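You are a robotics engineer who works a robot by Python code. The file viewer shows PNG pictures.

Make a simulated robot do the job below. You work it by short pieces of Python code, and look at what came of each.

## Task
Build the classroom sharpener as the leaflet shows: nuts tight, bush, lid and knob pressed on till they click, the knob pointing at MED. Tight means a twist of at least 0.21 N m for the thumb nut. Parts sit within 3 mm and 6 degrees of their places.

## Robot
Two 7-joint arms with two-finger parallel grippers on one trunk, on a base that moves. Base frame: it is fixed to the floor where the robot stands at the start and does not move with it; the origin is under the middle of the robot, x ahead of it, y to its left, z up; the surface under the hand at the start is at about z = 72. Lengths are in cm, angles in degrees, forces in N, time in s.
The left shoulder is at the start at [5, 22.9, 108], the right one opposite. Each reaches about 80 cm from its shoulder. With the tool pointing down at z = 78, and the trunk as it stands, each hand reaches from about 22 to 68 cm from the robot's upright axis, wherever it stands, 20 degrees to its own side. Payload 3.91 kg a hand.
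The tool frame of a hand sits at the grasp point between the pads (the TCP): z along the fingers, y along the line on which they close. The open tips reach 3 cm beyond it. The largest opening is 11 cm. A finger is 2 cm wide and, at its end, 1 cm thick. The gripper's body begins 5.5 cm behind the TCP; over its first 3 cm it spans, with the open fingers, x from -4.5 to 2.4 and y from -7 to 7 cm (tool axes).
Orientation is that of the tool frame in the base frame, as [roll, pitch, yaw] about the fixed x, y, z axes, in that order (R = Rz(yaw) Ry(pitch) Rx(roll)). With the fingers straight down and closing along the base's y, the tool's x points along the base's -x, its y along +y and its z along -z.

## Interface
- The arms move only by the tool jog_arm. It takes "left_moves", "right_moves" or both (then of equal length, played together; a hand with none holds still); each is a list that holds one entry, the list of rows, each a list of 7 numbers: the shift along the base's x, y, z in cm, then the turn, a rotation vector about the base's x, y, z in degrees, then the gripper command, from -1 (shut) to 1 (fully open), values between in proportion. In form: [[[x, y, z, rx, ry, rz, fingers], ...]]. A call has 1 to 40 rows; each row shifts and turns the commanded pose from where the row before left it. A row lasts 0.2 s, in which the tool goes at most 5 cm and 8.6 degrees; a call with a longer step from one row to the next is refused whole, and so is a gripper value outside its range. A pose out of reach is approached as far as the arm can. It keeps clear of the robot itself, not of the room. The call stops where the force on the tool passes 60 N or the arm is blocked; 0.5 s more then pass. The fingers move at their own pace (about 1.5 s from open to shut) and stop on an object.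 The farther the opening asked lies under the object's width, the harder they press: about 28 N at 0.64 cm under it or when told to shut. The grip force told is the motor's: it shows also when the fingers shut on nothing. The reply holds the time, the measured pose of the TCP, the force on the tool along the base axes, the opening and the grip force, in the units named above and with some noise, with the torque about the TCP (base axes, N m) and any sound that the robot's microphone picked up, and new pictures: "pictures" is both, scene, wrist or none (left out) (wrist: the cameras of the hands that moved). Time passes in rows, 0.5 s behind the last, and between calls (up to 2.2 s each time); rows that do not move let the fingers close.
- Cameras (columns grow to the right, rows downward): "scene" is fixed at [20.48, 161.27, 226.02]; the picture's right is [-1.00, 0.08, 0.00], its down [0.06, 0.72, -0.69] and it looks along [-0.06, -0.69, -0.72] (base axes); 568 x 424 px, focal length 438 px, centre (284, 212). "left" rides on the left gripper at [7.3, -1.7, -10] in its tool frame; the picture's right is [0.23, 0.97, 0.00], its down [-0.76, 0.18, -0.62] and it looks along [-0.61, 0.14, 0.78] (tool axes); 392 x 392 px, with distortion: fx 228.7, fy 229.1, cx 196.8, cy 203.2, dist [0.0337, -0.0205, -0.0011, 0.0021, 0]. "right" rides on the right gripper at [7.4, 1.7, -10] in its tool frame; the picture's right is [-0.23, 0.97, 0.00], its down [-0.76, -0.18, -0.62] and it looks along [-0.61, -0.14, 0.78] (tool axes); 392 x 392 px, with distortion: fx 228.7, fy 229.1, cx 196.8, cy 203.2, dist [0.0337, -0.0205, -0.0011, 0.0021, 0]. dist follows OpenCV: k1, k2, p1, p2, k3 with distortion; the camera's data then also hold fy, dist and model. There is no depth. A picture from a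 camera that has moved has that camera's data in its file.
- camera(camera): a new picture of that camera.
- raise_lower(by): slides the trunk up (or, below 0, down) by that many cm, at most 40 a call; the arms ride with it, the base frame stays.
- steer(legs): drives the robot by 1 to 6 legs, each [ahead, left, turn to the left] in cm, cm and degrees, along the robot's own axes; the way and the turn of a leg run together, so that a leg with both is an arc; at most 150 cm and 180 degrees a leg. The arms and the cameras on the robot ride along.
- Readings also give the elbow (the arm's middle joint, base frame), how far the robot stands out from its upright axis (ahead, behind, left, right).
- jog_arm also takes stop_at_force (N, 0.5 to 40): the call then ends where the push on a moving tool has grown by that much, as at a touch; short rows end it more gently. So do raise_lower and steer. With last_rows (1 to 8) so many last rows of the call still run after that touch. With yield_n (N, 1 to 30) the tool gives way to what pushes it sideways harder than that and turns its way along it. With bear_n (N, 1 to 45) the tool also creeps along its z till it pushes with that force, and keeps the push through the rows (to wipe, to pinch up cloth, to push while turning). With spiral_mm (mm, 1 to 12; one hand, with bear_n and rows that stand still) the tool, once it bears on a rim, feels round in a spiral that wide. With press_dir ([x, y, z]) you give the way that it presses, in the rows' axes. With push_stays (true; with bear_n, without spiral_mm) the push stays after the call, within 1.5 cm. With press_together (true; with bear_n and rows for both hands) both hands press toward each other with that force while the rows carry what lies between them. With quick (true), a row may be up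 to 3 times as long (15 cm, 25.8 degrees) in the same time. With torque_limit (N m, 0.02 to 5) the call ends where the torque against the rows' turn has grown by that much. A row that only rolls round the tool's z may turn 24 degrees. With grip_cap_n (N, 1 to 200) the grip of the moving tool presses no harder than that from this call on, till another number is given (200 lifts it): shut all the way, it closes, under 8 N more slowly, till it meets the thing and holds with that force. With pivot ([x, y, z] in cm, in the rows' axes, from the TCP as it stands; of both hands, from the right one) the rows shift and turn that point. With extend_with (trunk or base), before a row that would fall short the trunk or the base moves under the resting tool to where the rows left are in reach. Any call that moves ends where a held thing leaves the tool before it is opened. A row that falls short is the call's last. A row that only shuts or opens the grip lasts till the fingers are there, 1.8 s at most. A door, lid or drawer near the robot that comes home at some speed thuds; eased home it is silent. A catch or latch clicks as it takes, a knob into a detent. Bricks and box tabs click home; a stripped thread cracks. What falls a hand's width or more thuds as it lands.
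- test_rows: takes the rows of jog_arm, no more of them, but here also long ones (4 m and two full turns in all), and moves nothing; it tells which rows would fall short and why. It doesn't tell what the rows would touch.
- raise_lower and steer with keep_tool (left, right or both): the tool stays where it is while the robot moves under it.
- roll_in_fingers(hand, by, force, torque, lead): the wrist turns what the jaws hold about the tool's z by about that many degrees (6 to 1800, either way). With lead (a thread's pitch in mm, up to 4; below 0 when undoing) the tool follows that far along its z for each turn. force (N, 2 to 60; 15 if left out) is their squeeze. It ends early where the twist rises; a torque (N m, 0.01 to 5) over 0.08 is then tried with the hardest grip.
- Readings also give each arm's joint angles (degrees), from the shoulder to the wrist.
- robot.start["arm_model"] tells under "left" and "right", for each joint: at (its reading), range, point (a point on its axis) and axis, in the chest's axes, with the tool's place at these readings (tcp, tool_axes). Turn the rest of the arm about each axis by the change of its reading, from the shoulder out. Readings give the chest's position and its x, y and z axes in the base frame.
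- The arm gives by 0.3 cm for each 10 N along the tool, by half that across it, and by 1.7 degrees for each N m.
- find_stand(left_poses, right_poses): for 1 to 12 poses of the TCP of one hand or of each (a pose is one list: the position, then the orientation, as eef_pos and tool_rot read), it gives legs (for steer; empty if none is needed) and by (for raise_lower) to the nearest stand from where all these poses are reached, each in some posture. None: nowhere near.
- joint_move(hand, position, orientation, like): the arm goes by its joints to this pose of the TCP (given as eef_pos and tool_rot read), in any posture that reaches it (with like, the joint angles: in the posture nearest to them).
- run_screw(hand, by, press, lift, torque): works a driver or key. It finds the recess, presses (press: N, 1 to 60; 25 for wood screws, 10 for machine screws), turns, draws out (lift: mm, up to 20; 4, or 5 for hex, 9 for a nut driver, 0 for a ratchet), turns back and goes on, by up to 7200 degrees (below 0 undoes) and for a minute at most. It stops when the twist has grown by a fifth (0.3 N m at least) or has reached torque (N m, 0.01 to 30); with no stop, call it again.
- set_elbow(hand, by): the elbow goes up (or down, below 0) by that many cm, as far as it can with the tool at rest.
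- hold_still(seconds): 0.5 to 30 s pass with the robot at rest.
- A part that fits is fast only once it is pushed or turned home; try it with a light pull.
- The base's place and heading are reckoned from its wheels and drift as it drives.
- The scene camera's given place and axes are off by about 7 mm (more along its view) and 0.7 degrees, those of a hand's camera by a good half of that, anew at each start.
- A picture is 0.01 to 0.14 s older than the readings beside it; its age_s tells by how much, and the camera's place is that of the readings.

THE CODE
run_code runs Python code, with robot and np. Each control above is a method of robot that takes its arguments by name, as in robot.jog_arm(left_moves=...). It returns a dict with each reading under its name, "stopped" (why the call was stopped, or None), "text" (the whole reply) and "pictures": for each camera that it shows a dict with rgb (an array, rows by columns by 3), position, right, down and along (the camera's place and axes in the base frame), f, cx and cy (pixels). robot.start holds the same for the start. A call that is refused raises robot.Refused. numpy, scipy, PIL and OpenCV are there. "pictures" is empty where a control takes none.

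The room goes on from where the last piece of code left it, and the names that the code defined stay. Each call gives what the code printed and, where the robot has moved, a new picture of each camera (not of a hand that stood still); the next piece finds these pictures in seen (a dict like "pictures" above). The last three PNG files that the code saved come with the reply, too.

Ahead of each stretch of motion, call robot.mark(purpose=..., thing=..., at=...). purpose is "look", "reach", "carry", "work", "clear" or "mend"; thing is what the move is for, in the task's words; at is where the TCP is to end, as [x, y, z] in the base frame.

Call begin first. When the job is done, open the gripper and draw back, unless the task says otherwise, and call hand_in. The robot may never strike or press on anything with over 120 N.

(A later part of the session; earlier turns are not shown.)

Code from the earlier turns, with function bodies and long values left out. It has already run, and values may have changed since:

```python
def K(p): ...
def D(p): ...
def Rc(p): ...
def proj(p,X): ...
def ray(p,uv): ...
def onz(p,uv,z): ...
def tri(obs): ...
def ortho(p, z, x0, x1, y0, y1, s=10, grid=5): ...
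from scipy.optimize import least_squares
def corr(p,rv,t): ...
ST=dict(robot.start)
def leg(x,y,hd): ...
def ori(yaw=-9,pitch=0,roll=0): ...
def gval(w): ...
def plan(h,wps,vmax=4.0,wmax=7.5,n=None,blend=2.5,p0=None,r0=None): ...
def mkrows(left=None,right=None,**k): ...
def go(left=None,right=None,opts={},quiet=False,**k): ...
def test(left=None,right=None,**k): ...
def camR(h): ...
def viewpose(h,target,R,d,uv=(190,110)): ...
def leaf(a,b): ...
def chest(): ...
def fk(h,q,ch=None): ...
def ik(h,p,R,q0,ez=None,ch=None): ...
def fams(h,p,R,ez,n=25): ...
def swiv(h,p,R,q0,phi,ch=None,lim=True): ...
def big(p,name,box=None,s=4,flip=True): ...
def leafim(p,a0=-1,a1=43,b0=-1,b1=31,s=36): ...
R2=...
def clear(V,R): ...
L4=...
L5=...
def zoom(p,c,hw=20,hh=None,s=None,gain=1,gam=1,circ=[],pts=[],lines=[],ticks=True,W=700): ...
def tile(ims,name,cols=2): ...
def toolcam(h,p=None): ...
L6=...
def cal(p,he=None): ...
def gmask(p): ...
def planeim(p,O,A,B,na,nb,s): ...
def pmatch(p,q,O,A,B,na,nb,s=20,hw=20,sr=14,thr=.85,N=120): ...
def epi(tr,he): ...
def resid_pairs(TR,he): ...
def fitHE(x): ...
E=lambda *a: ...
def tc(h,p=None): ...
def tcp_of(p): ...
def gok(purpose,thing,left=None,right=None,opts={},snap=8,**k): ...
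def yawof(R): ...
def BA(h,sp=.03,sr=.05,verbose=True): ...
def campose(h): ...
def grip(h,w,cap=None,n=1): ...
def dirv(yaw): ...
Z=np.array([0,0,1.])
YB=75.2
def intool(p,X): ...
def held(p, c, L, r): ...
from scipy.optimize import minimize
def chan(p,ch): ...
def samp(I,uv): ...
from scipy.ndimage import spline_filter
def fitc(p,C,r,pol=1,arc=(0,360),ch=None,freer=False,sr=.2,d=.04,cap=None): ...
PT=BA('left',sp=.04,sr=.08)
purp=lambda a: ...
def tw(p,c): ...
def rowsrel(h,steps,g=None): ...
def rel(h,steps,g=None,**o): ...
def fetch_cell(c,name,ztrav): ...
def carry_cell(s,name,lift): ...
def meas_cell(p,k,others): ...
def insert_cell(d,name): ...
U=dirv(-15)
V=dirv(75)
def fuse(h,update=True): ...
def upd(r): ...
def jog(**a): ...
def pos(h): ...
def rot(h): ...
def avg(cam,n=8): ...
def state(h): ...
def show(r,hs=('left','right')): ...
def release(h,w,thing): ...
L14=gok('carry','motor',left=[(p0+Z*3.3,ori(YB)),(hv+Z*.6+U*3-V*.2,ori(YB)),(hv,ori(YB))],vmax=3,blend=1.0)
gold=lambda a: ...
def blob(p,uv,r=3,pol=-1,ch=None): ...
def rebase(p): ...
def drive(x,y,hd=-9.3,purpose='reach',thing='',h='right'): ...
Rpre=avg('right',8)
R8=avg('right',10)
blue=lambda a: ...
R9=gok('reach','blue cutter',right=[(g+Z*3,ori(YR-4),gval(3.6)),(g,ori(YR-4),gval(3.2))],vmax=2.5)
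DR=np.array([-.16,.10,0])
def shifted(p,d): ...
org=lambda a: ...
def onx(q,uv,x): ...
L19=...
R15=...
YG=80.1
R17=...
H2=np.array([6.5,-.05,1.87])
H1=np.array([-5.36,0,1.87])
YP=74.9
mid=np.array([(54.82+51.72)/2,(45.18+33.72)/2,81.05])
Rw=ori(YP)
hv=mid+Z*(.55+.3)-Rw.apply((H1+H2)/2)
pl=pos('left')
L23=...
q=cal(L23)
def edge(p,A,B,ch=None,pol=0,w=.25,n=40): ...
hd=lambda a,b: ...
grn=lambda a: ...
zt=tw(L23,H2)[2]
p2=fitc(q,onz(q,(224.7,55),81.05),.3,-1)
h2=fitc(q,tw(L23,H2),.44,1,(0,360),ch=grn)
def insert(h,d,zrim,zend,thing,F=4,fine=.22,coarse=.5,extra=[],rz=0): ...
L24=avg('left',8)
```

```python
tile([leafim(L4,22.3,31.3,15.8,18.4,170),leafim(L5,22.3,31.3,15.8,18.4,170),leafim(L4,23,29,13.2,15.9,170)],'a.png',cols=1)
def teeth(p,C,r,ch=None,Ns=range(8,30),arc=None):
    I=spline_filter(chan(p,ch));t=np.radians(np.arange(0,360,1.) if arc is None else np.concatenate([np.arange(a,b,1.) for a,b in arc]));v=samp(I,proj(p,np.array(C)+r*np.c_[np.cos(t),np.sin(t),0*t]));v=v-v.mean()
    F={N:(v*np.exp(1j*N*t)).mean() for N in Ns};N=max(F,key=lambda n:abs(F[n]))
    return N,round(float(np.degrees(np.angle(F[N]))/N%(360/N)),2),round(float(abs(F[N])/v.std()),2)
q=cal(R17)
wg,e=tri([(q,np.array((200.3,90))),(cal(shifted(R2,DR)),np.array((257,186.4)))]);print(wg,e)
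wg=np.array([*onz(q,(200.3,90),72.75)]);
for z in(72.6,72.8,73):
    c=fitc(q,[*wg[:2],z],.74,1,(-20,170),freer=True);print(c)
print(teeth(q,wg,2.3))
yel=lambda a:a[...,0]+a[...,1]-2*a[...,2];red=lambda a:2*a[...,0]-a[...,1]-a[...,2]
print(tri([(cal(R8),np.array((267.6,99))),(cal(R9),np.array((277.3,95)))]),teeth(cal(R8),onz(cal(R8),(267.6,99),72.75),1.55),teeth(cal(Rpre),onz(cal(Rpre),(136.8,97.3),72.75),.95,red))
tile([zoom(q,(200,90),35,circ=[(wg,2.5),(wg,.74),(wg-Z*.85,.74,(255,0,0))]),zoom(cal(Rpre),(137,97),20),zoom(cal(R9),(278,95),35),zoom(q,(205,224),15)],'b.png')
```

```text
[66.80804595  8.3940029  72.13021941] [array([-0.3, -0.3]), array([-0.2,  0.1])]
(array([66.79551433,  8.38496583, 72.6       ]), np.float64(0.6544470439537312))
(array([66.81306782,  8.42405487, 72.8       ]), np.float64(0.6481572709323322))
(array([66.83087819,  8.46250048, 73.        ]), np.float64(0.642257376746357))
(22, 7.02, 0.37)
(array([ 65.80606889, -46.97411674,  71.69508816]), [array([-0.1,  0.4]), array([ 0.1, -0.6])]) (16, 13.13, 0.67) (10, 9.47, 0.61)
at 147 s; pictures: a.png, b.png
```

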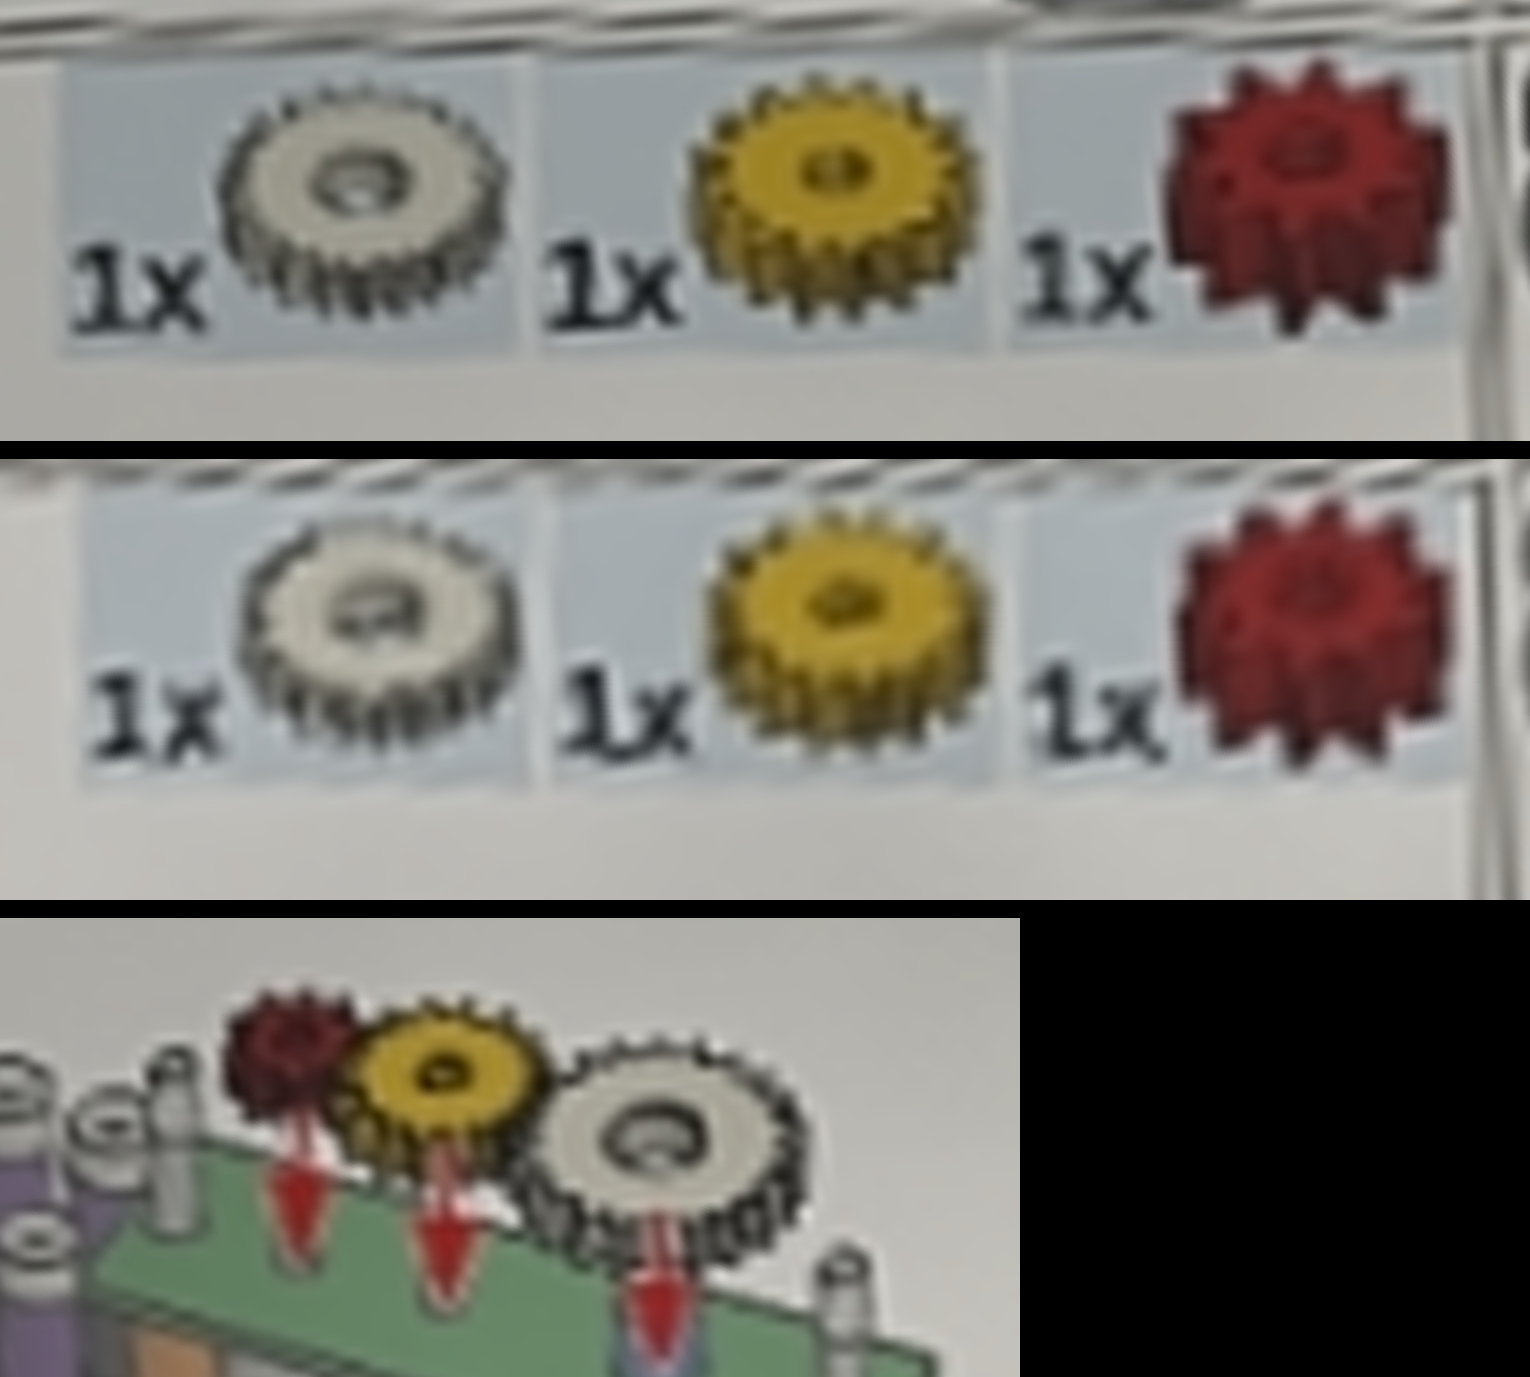

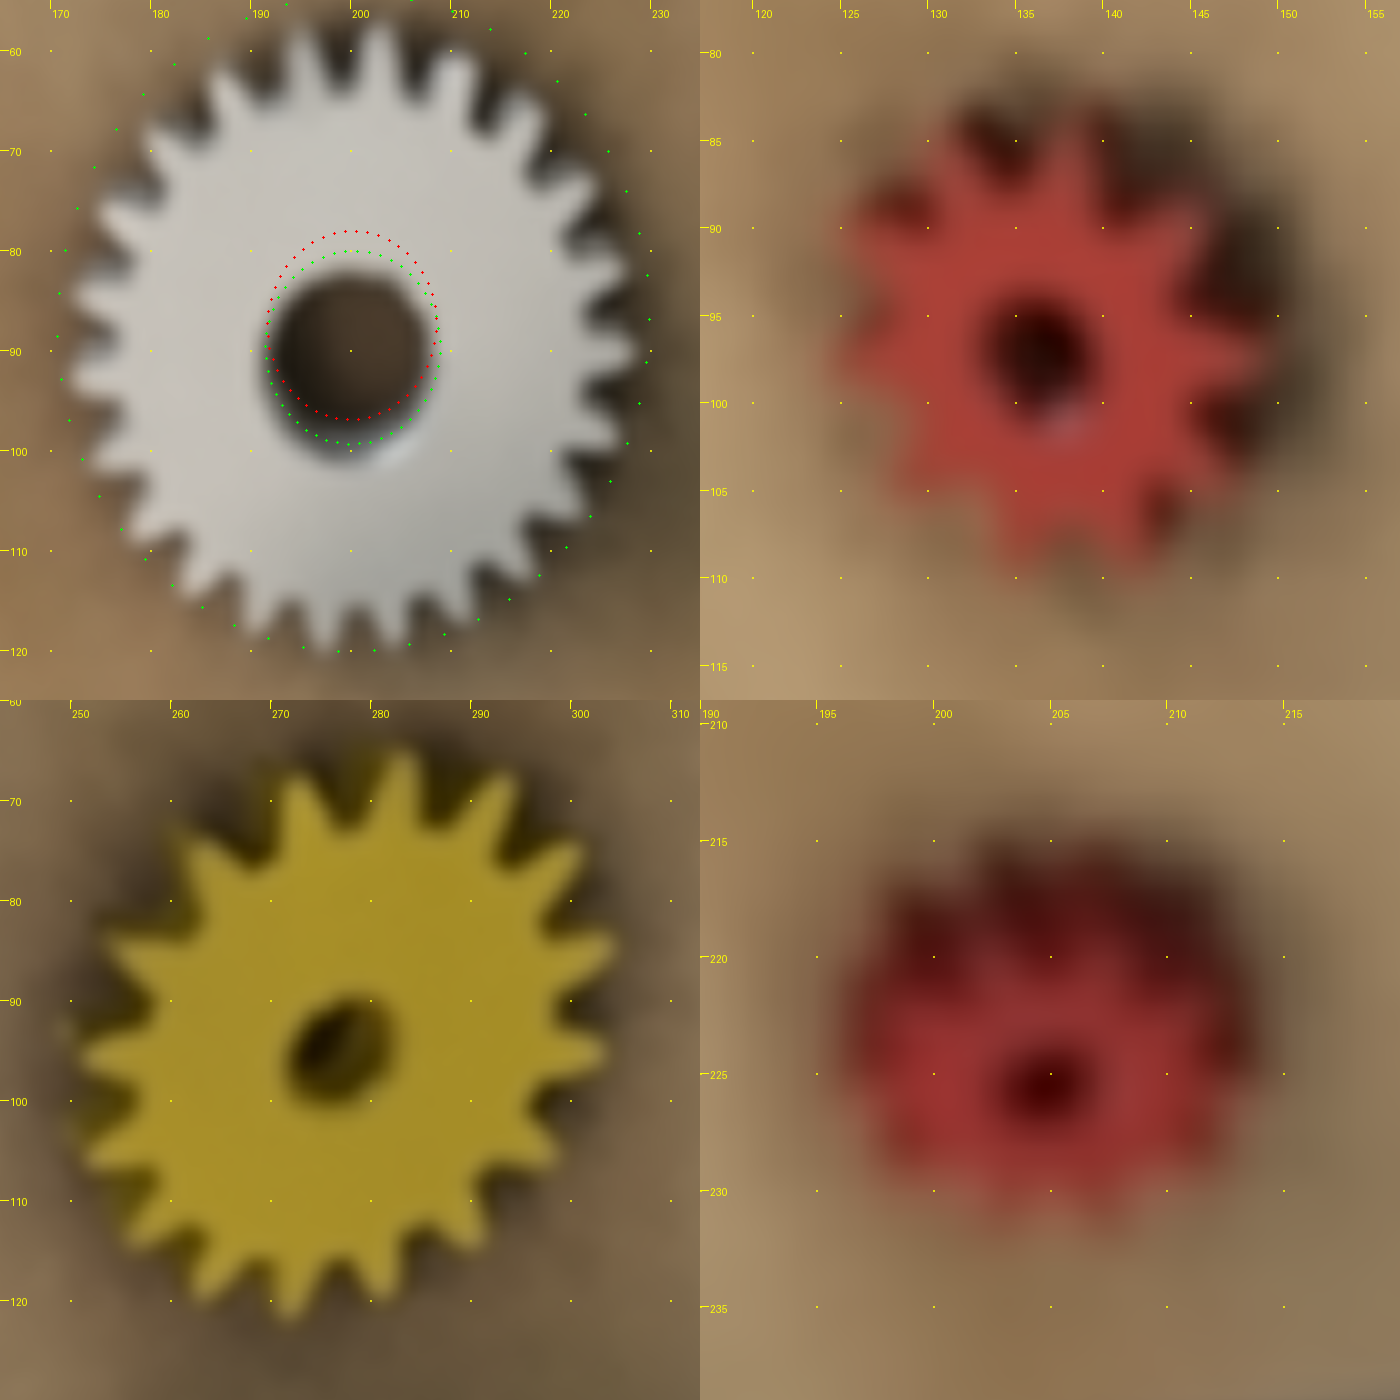

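```python
def gearfit(p,C,N,r,ch=None,arc=None,sr=.3):
    I=spline_filter(chan(p,ch));t=np.radians(np.arange(0,360,1.) if arc is None else np.concatenate([np.arange(a,b,1.) for a,b in arc]));e=np.c_[np.cos(t),np.sin(t),0*t];C=np.array(C,float)
    def F(x):
        o=0
        for rr in(r-.08,r,r+.08):
            v=samp(I,proj(p,C+[x[0],x[1],0]+rr*e));v=v-v.mean();o=o+(v*np.exp(1j*N*t)).mean()
        return o
    G=[(a,b) for a in np.arange(-sr,sr+1e-6,.05) for b in np.arange(-sr,sr+1e-6,.05)];x0=np.array(max(G,key=lambda x:abs(F(x))))
    s=minimize(lambda x:-abs(F(x)),x0,method='Nelder-Mead',options=dict(xatol=1e-3,initial_simplex=np.r_[[x0],x0+np.eye(2)*.03]))
    return C+[*s.x,0],float(np.degrees(np.angle(F(s.x)))/N%(360/N))
c,ph=gearfit(q,[*wg[:2],72.9],22,2.2);print(c,ph)
HB=74.65;YRf=HB-180
def wrap(a,p): return (a+p/2)%p-p/2
yw=YRf+wrap(ph-HB,360/22);print(yw)
release('left',4.9,'green plate')
pl=pos('left');g=np.array([*c[:2],75.2])
L25,R18=gok('reach','white gear',left=[(pl+Z*6,ori(YB),gval(5)),([60,48,88],ori(YB),gval(7)),([70,54,88],ori(YB+3),gval(8))],right=[(g+Z*3,ori(yw),gval(6.2)),(g,ori(yw),gval(6))],blend=1.5)
grip('right',0,cap=12);G3=avg('right',8);qt=cal(tc('right',G3))
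ct,pht=gearfit(qt,[0,0,2.3],22,2.2,arc=[(-60,60),(120,240)]);print(ct,pht,intool(R18,c))
tile([zoom(qt,(193,172),50,circ=[(ct,2.4),(ct,.72)])],'a.png')
```

```text
[66.81082759  8.42537743 72.9       ] 7.637529181309833
-106.90792536414472
t=150.5 stopped=None
 left: p=[69.96, 54.19, 87.94] F=[-0.6, -0.5, -0.1] T=[0.01, 0.0, 0.0] w=8.0 g=0.1 q=[87.7, 47.2, -88.5, 91.8, -91.6, 89.7, -48.4]
 right: p=[66.81, 8.39, 75.37] F=[-0.7, 0.1, -0.1] T=[-0.03, -0.01, -0.02] w=6.01 g=0.1 q=[76.8, 33.9, -93.7, 73.4, -97.6, 76.3, -41.3]
 cam-tcp left [69.94 54.17 87.95] tilt [ 0.14 -0.12] yaw 77.94 | aim [70 54 88]
 cam-tcp right [66.8   8.36 75.36] tilt [ 0.01 -0.1 ] yaw -106.96 | aim [66.81  8.43 75.2 ]
t=151.7 stopped=None
 right: p=[66.81, 8.4, 75.37] F=[0.4, -0.7, -0.1] T=[0.0, 0.0, 0.01] w=4.61 g=10.4 q=[76.7, 33.9, -93.7, 73.4, -97.6, 76.3, -41.3] meanF=[0.14, 0.07, 0.05]
[ 0.03093357 -0.00267494  2.3       ] 16.234031058378562 [ 0.07152146 -0.00886394  2.45571854]
at 152 s; pictures: scene, right, left, a.png
```

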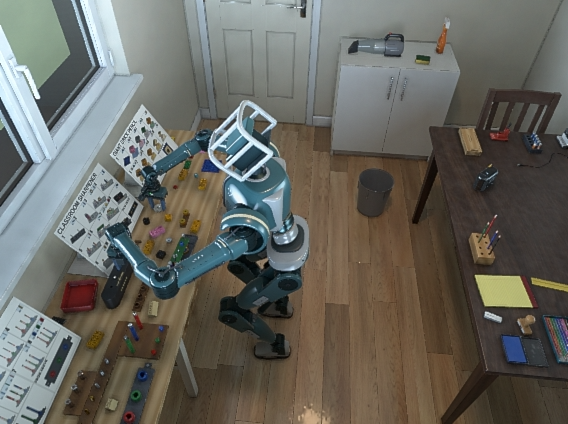

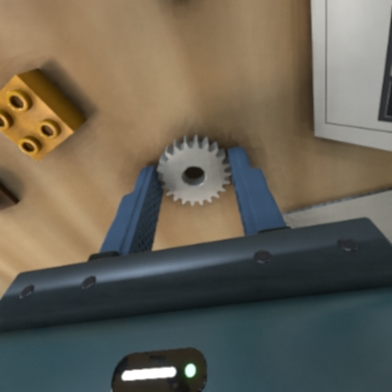

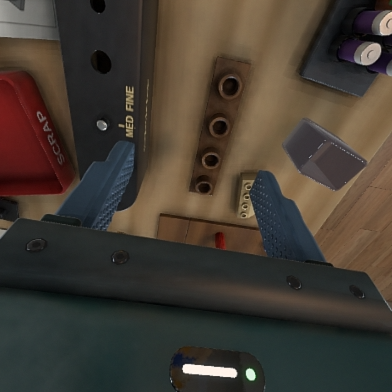

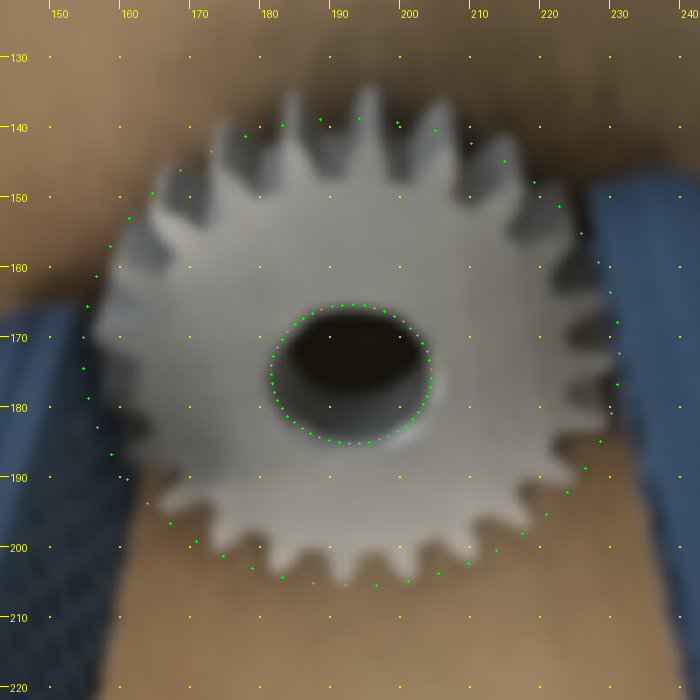

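```python
U=dirv(HB-90);V=dirv(HB)
P2_=np.array([51.76,33.71,0]);NECK=P2_+3.27*V+Z*79.35;PIN=P2_+7.09*V+Z*78.72;SHAFT=P2_+9.65*V+Z*78.85
cg=np.array([-.01,0,3.38]);Rw=ori(YRf);hv=NECK+Z*.45-Rw.apply(cg);pr=pos('right')
R19=gok('carry','white gear',right=[(pr+Z*4,ori(yw)),([58,24,85.5],Rw),(hv+Z*2.4+U*2+V*.3,Rw),(hv+Z*1.5,Rw),(hv,Rw)],vmax=3.5,blend=1.2)
q=cal(R19);tile([zoom(q,(193,172),30,gain=1.4,circ=[(NECK,.44),(NECK,.67,(0,255,255))]),zoom(q,(190,110),70,gain=1.4,circ=[(PIN,.3),(SHAFT,.25),(PT['post1'],.3)])],'a.png')
```

```text
t=155.0 stopped=None
 right: p=[52.72, 36.78, 83.14] F=[0.2, -0.2, 0.1] T=[0.03, 0.0, 0.02] w=4.61 g=10.4 q=[82.9, 8.1, -93.3, 101.0, -97.7, 86.8, 9.7]
 cam-tcp right [52.7 36.8 83.2] tilt [-0.04  0.28] yaw -105.52 | aim [52.63 36.87 83.18]
at 155 s; pictures: scene, right, a.png
```

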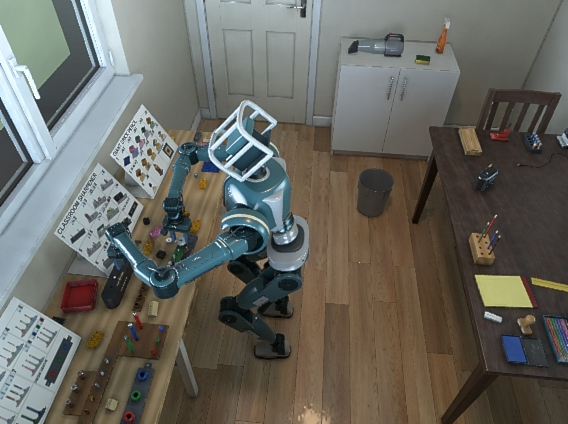

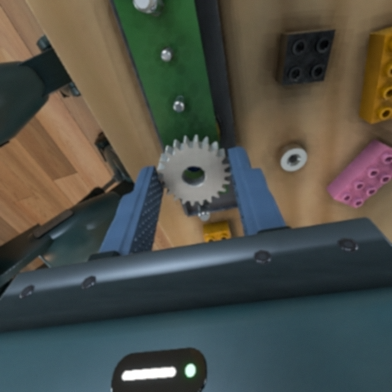

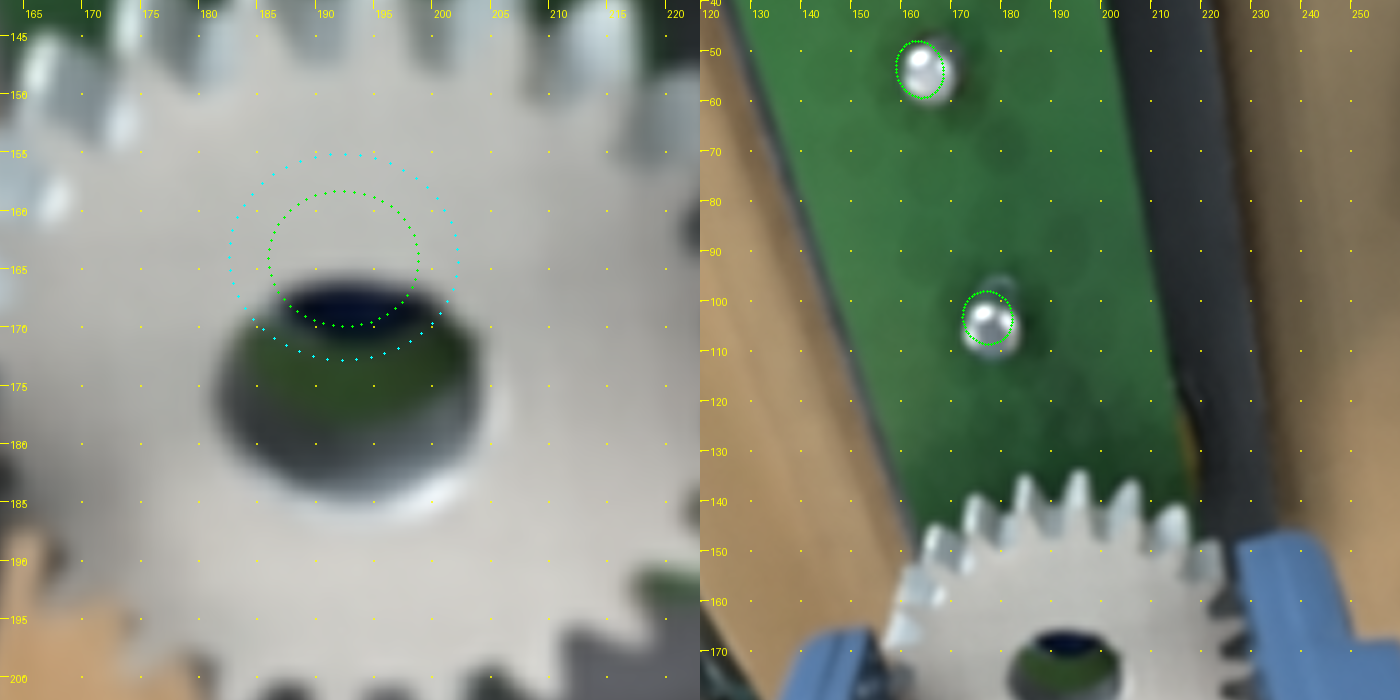

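```python
d=NECK+.05*U-.03*V-tw(R19,cg);d[2]=0;print(d)
insert('right',d,82.75,81.1,'white gear',F=4,coarse=.35)
R20=avg('right',8);q=cal(R20)
tile([zoom(q,(193,150),55,gain=1.3,circ=[(PIN,.3)])],'a.png')
print(tri([(cal(L24),np.array((193.3,199.4))),(cal(R19),np.array((178.2,106.3)))]),PIN)
print(tri([(cal(L24),np.array((184.9,228.5))),(cal(R19),np.array((165.2,55)))]),SHAFT)
print(tri([(cal(L24),np.array((210.3,142.8))),(cal(R15),np.array((185.7,92)))]),NECK)
```

```text
[-0.0241529   0.01520689  0.        ]
t=157.7 stopped=stopped in row 11 (right hand): the force on the tool changed by as much as was asked; the commanded pose now lies on the row's line, as far along as the tool got
 right: p=[52.66, 36.75, 81.16] F=[-0.2, 1.2, 0.7] T=[-0.03, 0.03, 0.01] w=4.61 g=10.4 q=[81.0, 7.9, -95.2, 100.2, -99.9, 85.0, 9.5]
 tcp right [52.65 36.85 81.09] tilt [-0.    0.27] yaw -105.46
(array([53.62965179, 40.45510627, 78.97813479]), [array([-0.2, -0.1]), array([-0.2,  0.1])]) [53.63682711 40.54707686 78.72      ]
(array([54.32880834, 42.95387276, 78.86866648]), [array([-0.3, -0.1]), array([-0.4,  0.1])]) [54.31449671 43.01575341 78.85      ]
(array([52.5890167 , 36.93396542, 79.08561925]), [array([0.2, 0. ]), array([ 0.1, -0. ])]) [52.62561702 36.86334857 79.35      ]
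at 158 s; pictures: scene, right, a.png
```

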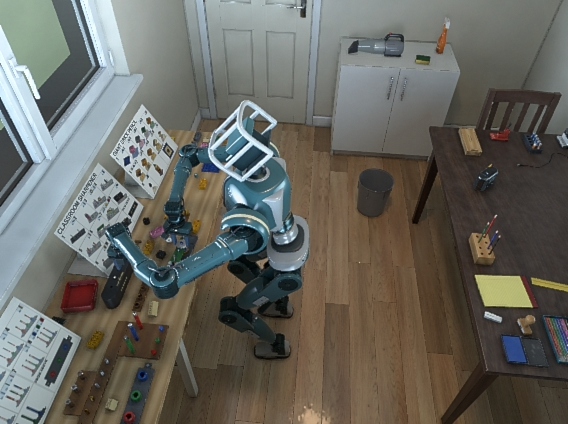

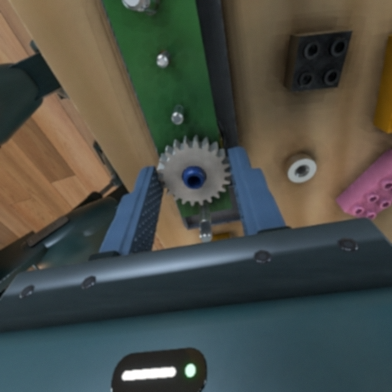

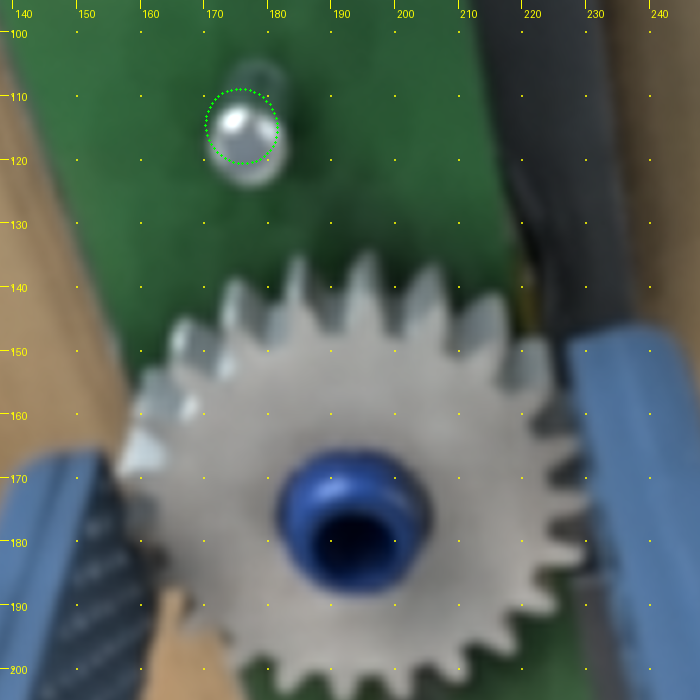

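```python
PIN=np.array([53.63,40.48,78.95]);SHAFT=np.array([54.32,42.97,78.87])
release('right',5.5,'white gear')
pr=pos('right')
R21=gok('reach','yellow gear',right=[(pr+Z*4.5,ori(YRf),gval(5.5)),([56,25,88],ori(-150),gval(5.5)),([61,8,88],ori(-225),gval(5.5)),([64.5,-6.5,85.5],ori(-290),gval(5.5))],snap=2,wmax=8.2,blend=1.5)
HOME=np.array(ST['robot x, y, heading'])
drive(13.3,-3,thing='yellow gear')
R22=avg('right',10);big(R22,'a.png',(0,0,392,260))
```

```text
t=163.8 stopped=None
 right: p=[64.55, -6.42, 85.47] F=[0.2, 0.1, -0.4] T=[-0.05, 0.0, 0.0] w=5.54 g=0.0 q=[82.4, 50.7, -84.3, 73.0, -94.1, 88.6, 122.9]
 cam-tcp right [64.51 -6.42 85.43] tilt [-0.28  0.31] yaw 70.23 | aim [64.5 -6.5 85.5]
t=168.0 stopped=None
 left: p=[67.58, 13.11, 87.95] F=[0.2, -0.9, -0.3] T=[0.02, -0.04, -0.01] w=8.0 g=0.0 q=[88.4, 47.2, -89.6, 91.8, -91.2, 89.0, -48.3]
 right: p=[61.75, -47.14, 85.45] F=[-0.4, 0.1, 0.3] T=[-0.03, 0.01, 0.0] w=5.54 g=0.1 q=[82.4, 50.7, -84.3, 73.1, -94.2, 88.6, 122.8]
[13.93, -3.19, -9.4]
at 168 s; pictures: scene, right, left, a.png
```

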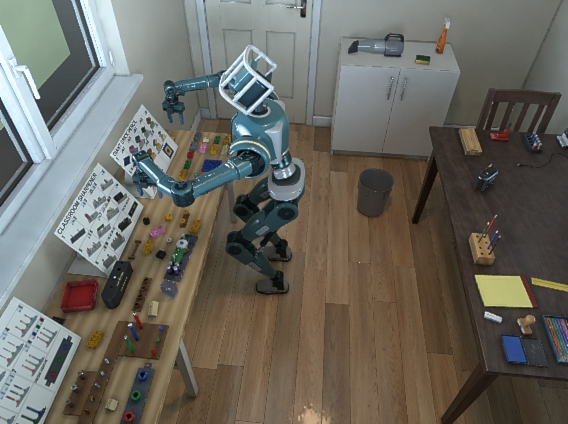

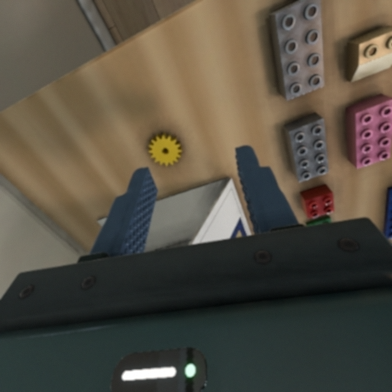

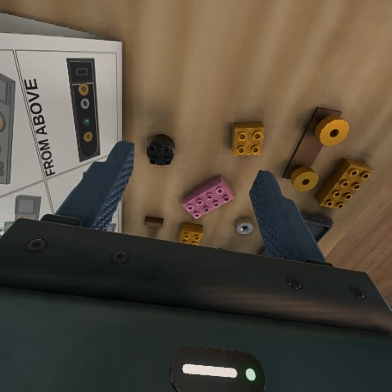

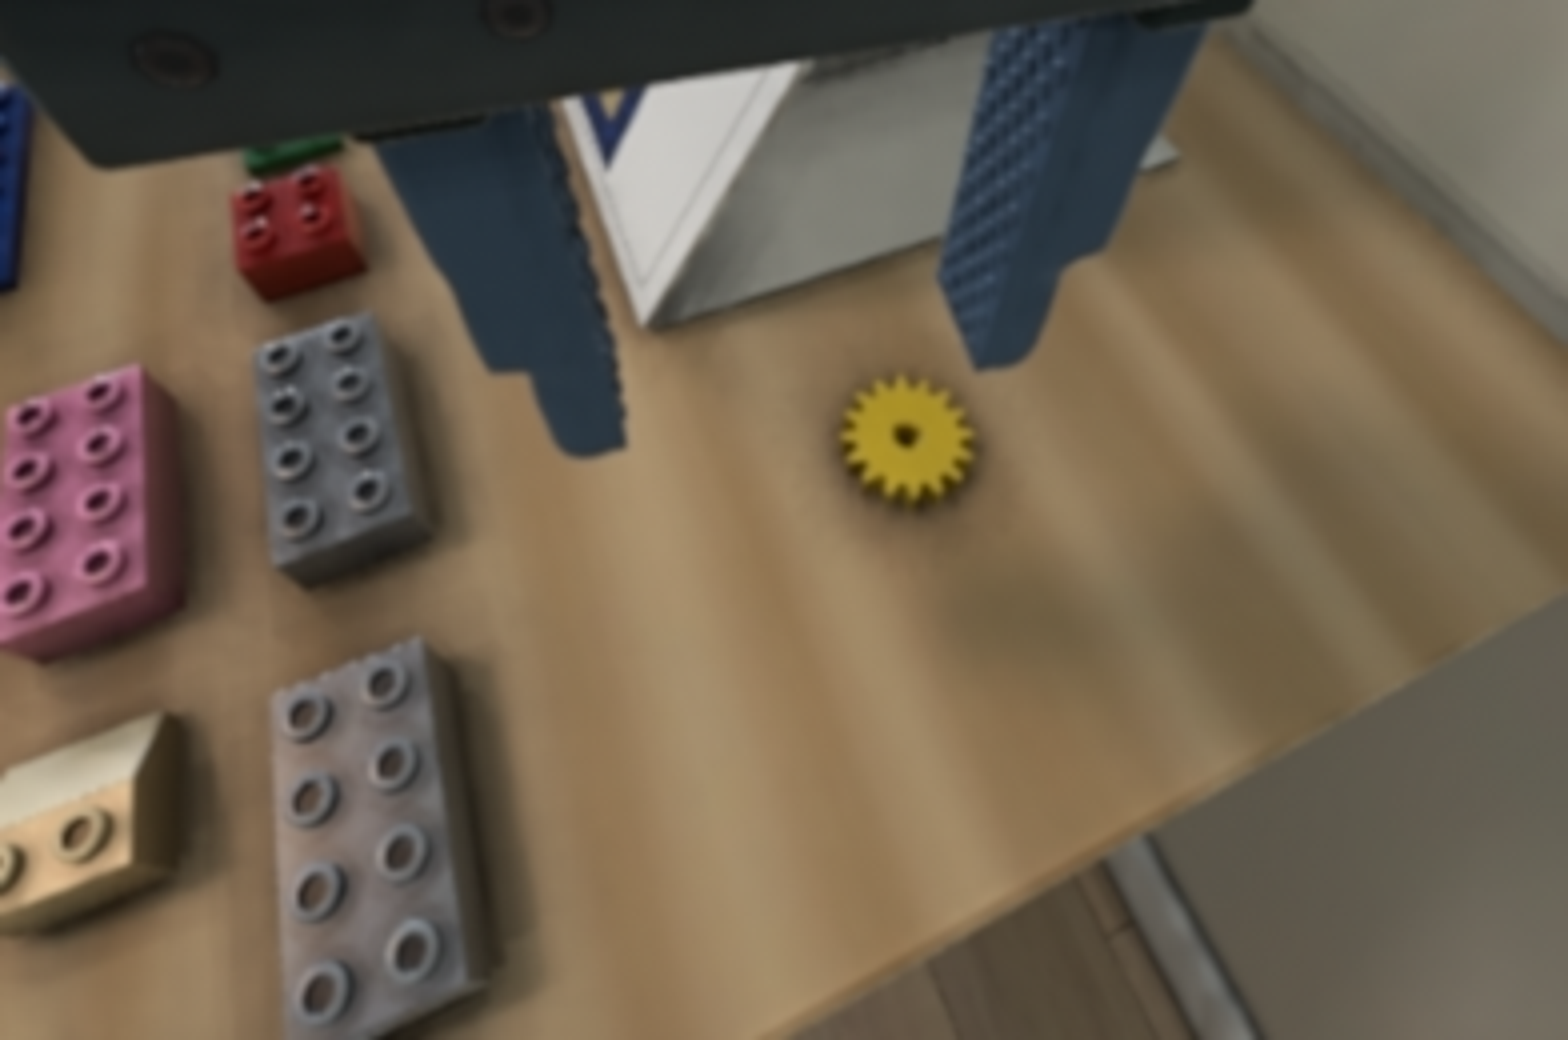

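```python
Lm2=avg('left',8)
q=cal(R22);c,ph=gearfit(q,onz(q,(165.3,151),72.85),16,1.6,yel);print(c,ph)
A=onz(q,(229.5,178),71.9);B=onz(q,(157,200),71.9);e=(B-A)/np.linalg.norm(B-A);sn=np.cross(Z,e);print(A,B,hd(A,B),(c-A)@sn,(c-A)@e)
yy=ph+11.25;yy=70+wrap(yy-70,22.5);print(yy)
g=np.array([*c[:2],75.15])
for k in([-4.5,7,-5.5],[-4.5,-7,-5.5],[-4.5,0,-5.5]): X=g+ori(yy).apply(k);print(((X-A)@sn).round(2),((X-A)@e).round(2),X[2])
test(right=[(g+Z*3,ori(yy),gval(5)),(g,ori(yy),gval(4.8))]);
```

```text
[ 65.97285608 -46.3266941   72.85      ] 13.255948595276177
[ 61.95106039 -38.96052377  71.9       ] [ 71.37710916 -41.15633174  71.9       ] -13.11324830671433 -6.26163566553862 5.588132485171408
69.50594859527618
-0.9 -0.78 80.65
-2.7 13.11 80.65
-1.8 6.17 80.65
5 rows: every row is in reach
at 168 s; pictures: scene
```

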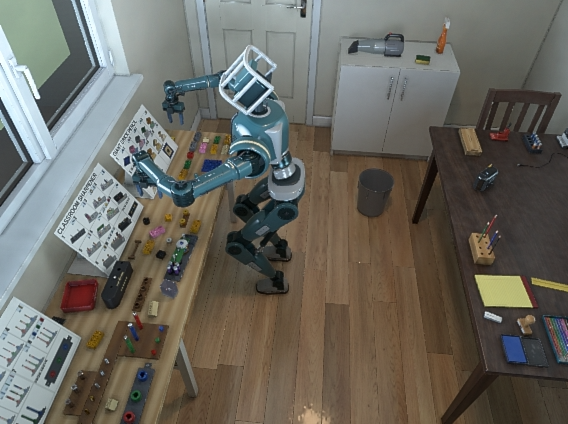

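```python
R23=gok('reach','yellow gear',right=[(g+Z*4-V*.3,ori(yy),gval(5)),(g,ori(yy),gval(4.8))],vmax=2.5,blend=1.5,snap=4)
grip('right',0,cap=12);G4=avg('right',8);qt=cal(tc('right',G4));zt=intool(R23,c)
ct,pht=gearfit(qt,zt,16,1.6,yel,arc=[(-55,55),(125,235)]);print(ct,pht,zt)
tile([zoom(qt,(193,172),40,circ=[(ct,1.78),(ct,.35)])],'a.png')
```

```text
t=169.8 stopped=None
 right: p=[66.05, -46.63, 75.1] F=[-0.2, 0.2, 0.2] T=[0.0, -0.04, 0.01] w=4.83 g=0.0 q=[73.6, 37.7, -85.8, 52.4, -96.7, 77.3, 116.0]
 cam-tcp right [ 66.   -46.54  75.09] tilt [0.19 0.19] yaw 69.6 | aim [ 65.97 -46.33  75.15]
t=171.2 stopped=None
 right: p=[65.97, -46.5, 75.07] F=[0.1, -0.6, 0.0] T=[-0.01, 0.02, -0.01] w=3.43 g=10.4 q=[73.6, 37.6, -85.8, 52.5, -96.7, 77.3, 116.1] meanF=[-0.07, -0.02, -0.03]
[-0.01547087  0.00310414  2.24203332] 11.447768536377033 [-0.17696414  0.10259803  2.24203332]
at 171 s; pictures: scene, right, a.png
```

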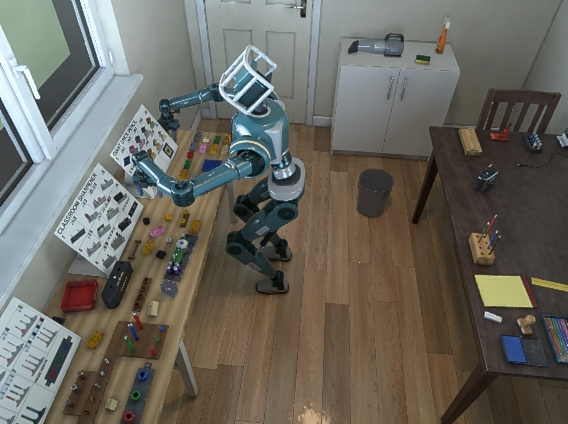

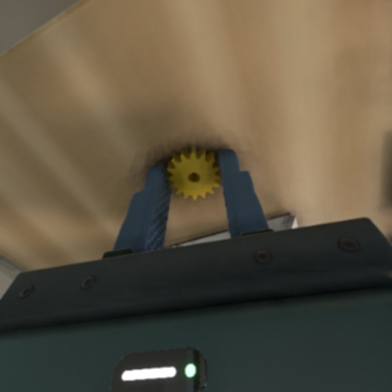

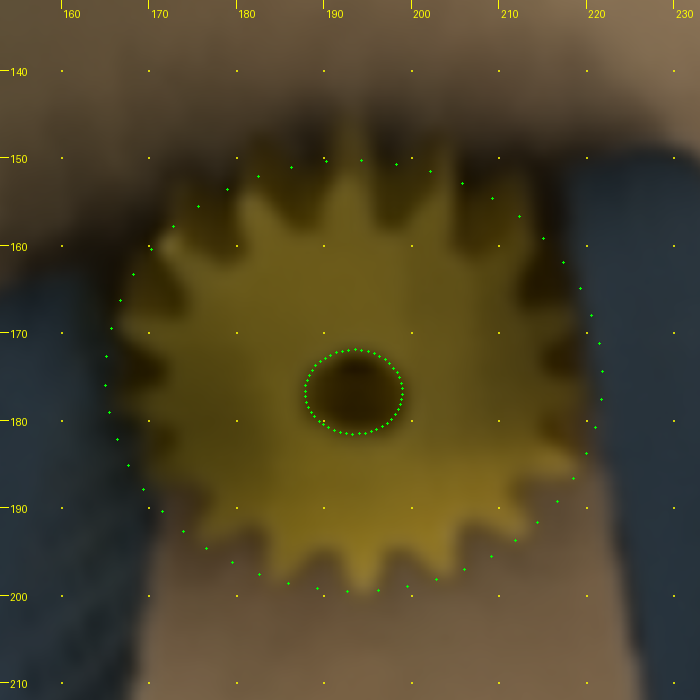

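```python
CY=ct.copy();pr=pos('right');goal=np.array([17.6,37.3]);sh=np.r_[goal-[.7,0]-np.array(ST['robot x, y, heading'][:2]),0]
tgt=PIN*[1,1,0]+Z*86.5-sh
gok('carry','yellow gear',right=[(pr+Z*5-V*.3,ori(yy)),([60,-44,86],ori(60)),([56,-32,87],ori(20)),([53,-15,87],ori(-45)),(tgt,ori(YRf))],snap=1,wmax=8.2,blend=1.5)
drive(*goal,purpose='carry',thing='yellow gear')
R24=avg('right',10);L26=avg('left',8);q=cal(R24)
tile([zoom(q,(190,130),70,gain=1.3,circ=[(PIN,.3),(SHAFT,.25),(PT['post1'],.3),(NECK,.67)])],'a.png')
```

```text
NOT MOVED right hand would fall short: row 8, 9, 10, 11, 12, 13, 14, 15, 16, 17, 18, 19, 20, 21, 22, 23, 24, 25, 26 (row 8: joint 3, 7 at its end (1 is at the shoulder); short by 1.0 cm and 3.0 degrees; another posture of the arm reaches the last pose; with extend_with the robot looks for a place from which the rows are in reach)
Traceback (most recent call last):
  File "code76", line 4, in <module>
    gok('carry','yellow gear',right=[(pr+Z*5-V*.3,ori(yy)),([60,-44,86],ori(60)),([56,-32,87],ori(20)),([53,-15,87],ori(-45)),(tgt,ori(YRf))],snap=1,wmax=8.2,blend=1.5)
    ~~~^^^^^^^^^^^^^^^^^^^^^^^^^^^^^^^^^^^^^^^^^^^^^^^^^^^^^^^^^^^^^^^^^^^^^^^^^^^^^^^^^^^^^^^^^^^^^^^^^^^^^^^^^^^^^^^^^^^^^^^^^^^^^^^^^^^^^^^^^^^^^^^^^^^^^^^^^^^^^^^^^
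  File "code23", line 5, in gok
    if 'short' in t['text']: print('NOT MOVED',t['text']);raise RuntimeError(t['text'])
                                                          ^^^^^^^^^^^^^^^^^^^^^^^^^^^^^
RuntimeError: right hand would fall short: row 8, 9, 10, 11, 12, 13, 14, 15, 16, 17, 18, 19, 20, 21, 22, 23, 24, 25, 26 (row 8: joint 3, 7 at its end (1 is at the shoulder); short by 1.0 cm and 3.0 degrees; another posture of the arm reaches the last pose; with extend_with the robot looks for a place from which the rows are in reach)
at 171 s; pictures: scene
```

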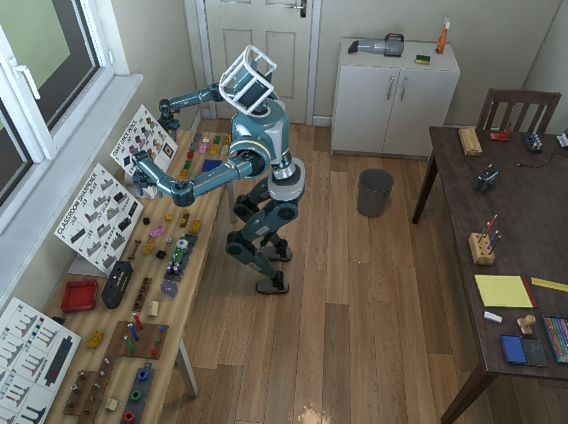

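```python
gok('carry','yellow gear',right=[(pr+Z*5-V*.3,ori(yy)),([59,-44.5,86],ori(85)),([55,-32,87],ori(135)),([52.5,-15,87],ori(195)),(tgt,ori(YRf))],snap=1,wmax=8.2,blend=1.5)
drive(*goal,purpose='carry',thing='yellow gear')
R24=avg('right',10);L26=avg('left',8);q=cal(R24)
tile([zoom(q,(190,130),70,gain=1.3,circ=[(PIN,.3),(SHAFT,.25),(PT['post1'],.3),(NECK,.67)])],'a.png')
```

```text
t=177.0 stopped=None
 right: p=[50.55, 0.01, 86.59] F=[0.4, 0.0, 0.1] T=[0.0, -0.01, 0.01] w=3.43 g=10.5 q=[85.8, 0.8, -90.0, 94.8, -94.3, 90.0, 10.2]
 cam-tcp right [50.62 -0.   86.51] tilt [0.09 0.37] yaw -105.48 | aim [ 5.067e+01 -3.000e-02  8.650e+01]
t=181.1 stopped=None
 left: p=[71.22, 54.17, 88.06] F=[-0.4, -0.2, 0.1] T=[0.05, -0.02, 0.02] w=8.0 g=0.0 q=[88.6, 47.2, -89.5, 91.9, -90.9, 89.3, -48.3]
 right: p=[54.45, 40.92, 86.51] F=[-0.7, -0.7, 0.8] T=[0.04, -0.01, -0.02] w=3.43 g=10.3 q=[85.8, 0.8, -89.9, 94.8, -94.2, 90.0, 10.2]
[17.8, 37.68, -9.4]
at 181 s; pictures: scene, right, left, a.png
```

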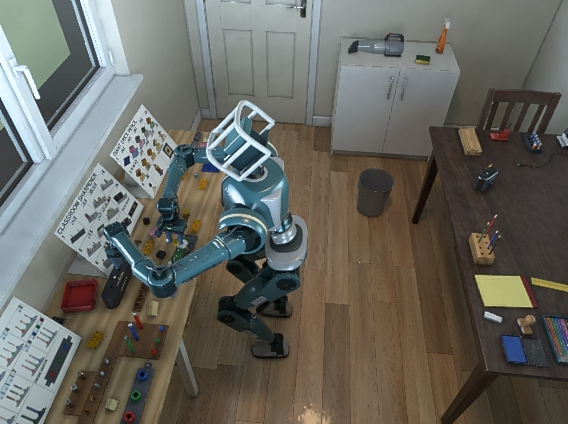

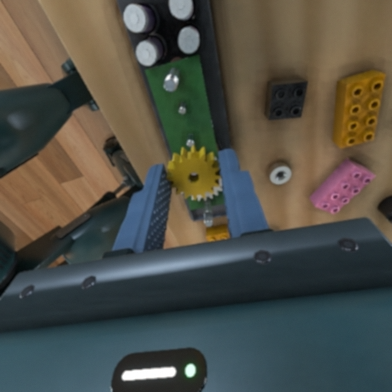

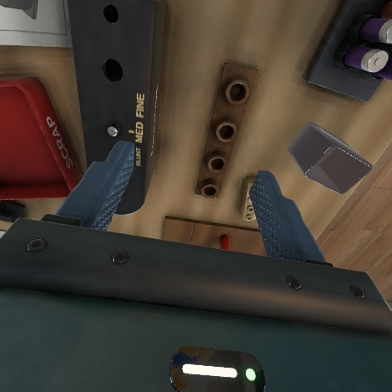

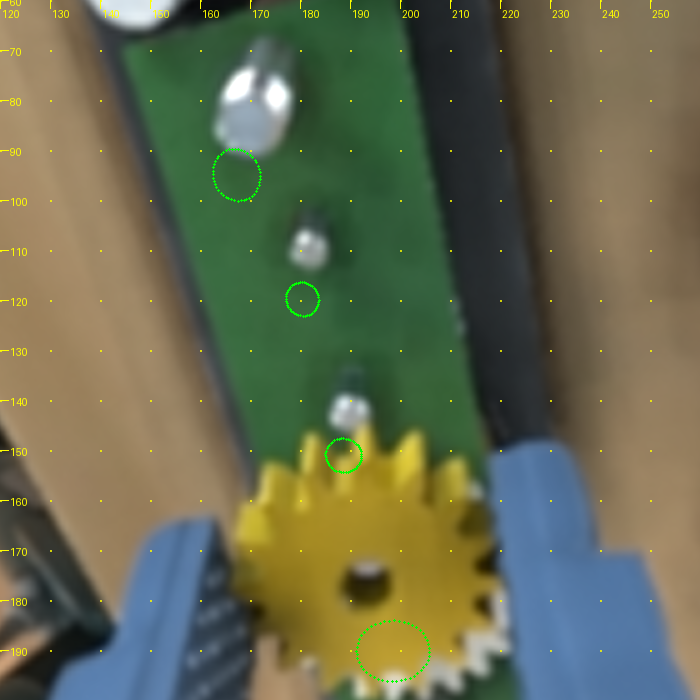

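```python
P1_=np.array([54.89,45.15,81.05])
o=[onz(q,uv,X[2])-X for uv,X in(((189.7,143),PIN),((181.6,109.7),SHAFT),((169,85.3),P1_))];print(np.round(o,2))
for a,b in(((145,70),(168,145)),((200,62),(217,145))):
    A,B,e=edge(q,onz(q,a,77.67),onz(q,b,77.67),grn);print(A.round(2),B.round(2),hd(B,A).round(2),e.round(3))
D2=np.mean(o,0);PIN=PIN+D2;SHAFT=SHAFT+D2;NECK=NECK+D2;P1_=P1_+D2;P2_=P2_+D2
qt=cal(tc('right',R24));ct,pht=gearfit(qt,CY,16,1.6,yel,arc=[(130,230)]+[(-55,55)]);print(ct,pht,fitc(qt,CY,.35,1))
cg=ct+[0,0,.95];Rw=ori(YRf);hv=PIN+Z*.9-Rw.apply(cg)
R25=gok('carry','yellow gear',right=[(hv,Rw)],vmax=2.5)
q=cal(R25);tile([zoom(q,(190,140),55,gain=1.3,circ=[(PIN,.3),(SHAFT,.25),(P1_,.3),(tw(R25,ct),.35,(255,0,0))])],'a.png')
```

```text
[[0.42 0.58 0.  ]
 [0.45 0.6  0.  ]
 [0.34 0.48 0.  ]]
[53.56 46.93 77.67] [52.06 41.34 77.67] 74.94 0.005
[57.34 45.45 77.67] [55.67 39.33 77.67] 74.72 0.007
[0.00866897 0.26817881 2.24203332] 19.722364863871373 [-0.12685682 -0.05496348  2.24203332]
t=182.3 stopped=None
 right: p=[53.8, 41.04, 82.96] F=[-1.0, -0.5, -0.3] T=[0.0, 0.01, -0.02] w=3.43 g=10.1 q=[82.7, 0.2, -93.5, 94.7, -97.6, 87.4, 11.2]
 cam-tcp right [53.7  41.05 82.92] tilt [-0.03 -0.23] yaw -105.45 | aim [53.77 41.1  83.04]
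at 182 s; pictures: scene, right, a.png
```

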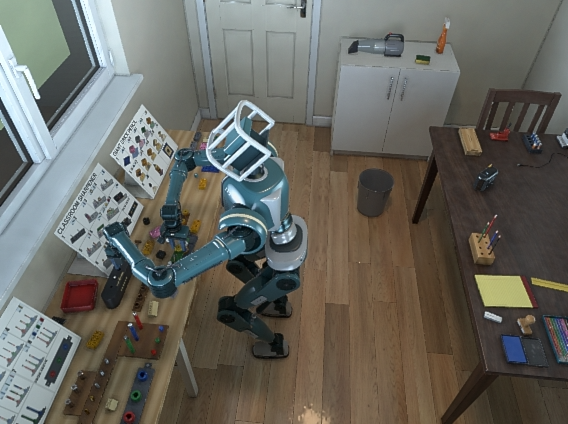

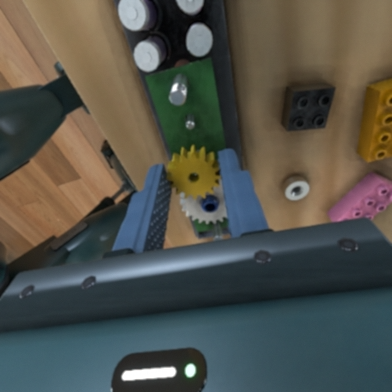

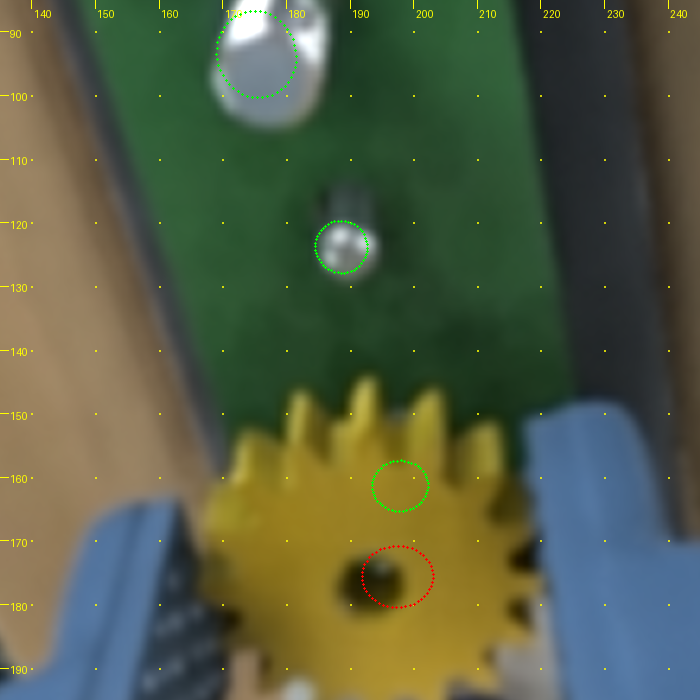

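```python
so=onz(q,(189.6,124.5),SHAFT[2])-SHAFT;print(so)
nk=fitc(q,NECK,.42,1,sr=.3);print(nk-NECK)
WG=np.array([*(NECK+so)[:2],78.65]);print(gearfit(q,WG,22,2.17,arc=[(190,300)],sr=.01),HB%(360/22),teeth(q,WG,2.17,Ns=[22],arc=[(190,300)]))
qt=cal(tc('right',R25));ct=onz(qt,(192.9,176.8),2.24);print(ct,teeth(qt,ct,1.6,yel,Ns=[16],arc=[(-55,55)]),teeth(qt,ct,1.6,yel,Ns=[16],arc=[(130,230)]))
d=PIN+so-tw(R25,ct+[0,0,.95]);d[2]=0;print(d)
tile([zoom(q,(200,200),35,gain=1.3,circ=[(WG,2.36),(WG,2.0)],lines=[[WG,WG-V*2.6]])],'a.png')
```

```text
[ 0.03172839 -0.06040076  0.        ]
[ 0.03850478 -0.09616114  0.        ]
(array([52.9562923 , 37.34439113, 78.65      ]), 11.50587533032833) 9.195454545454552 (22, 9.31, 0.57)
[-9.09036330e-04 -2.94360595e-02  2.24000000e+00] (16, 10.08, 0.4) (16, 10.23, 0.6)
[ 0.39161385 -0.07019074  0.        ]
at 182 s; pictures: a.png
```

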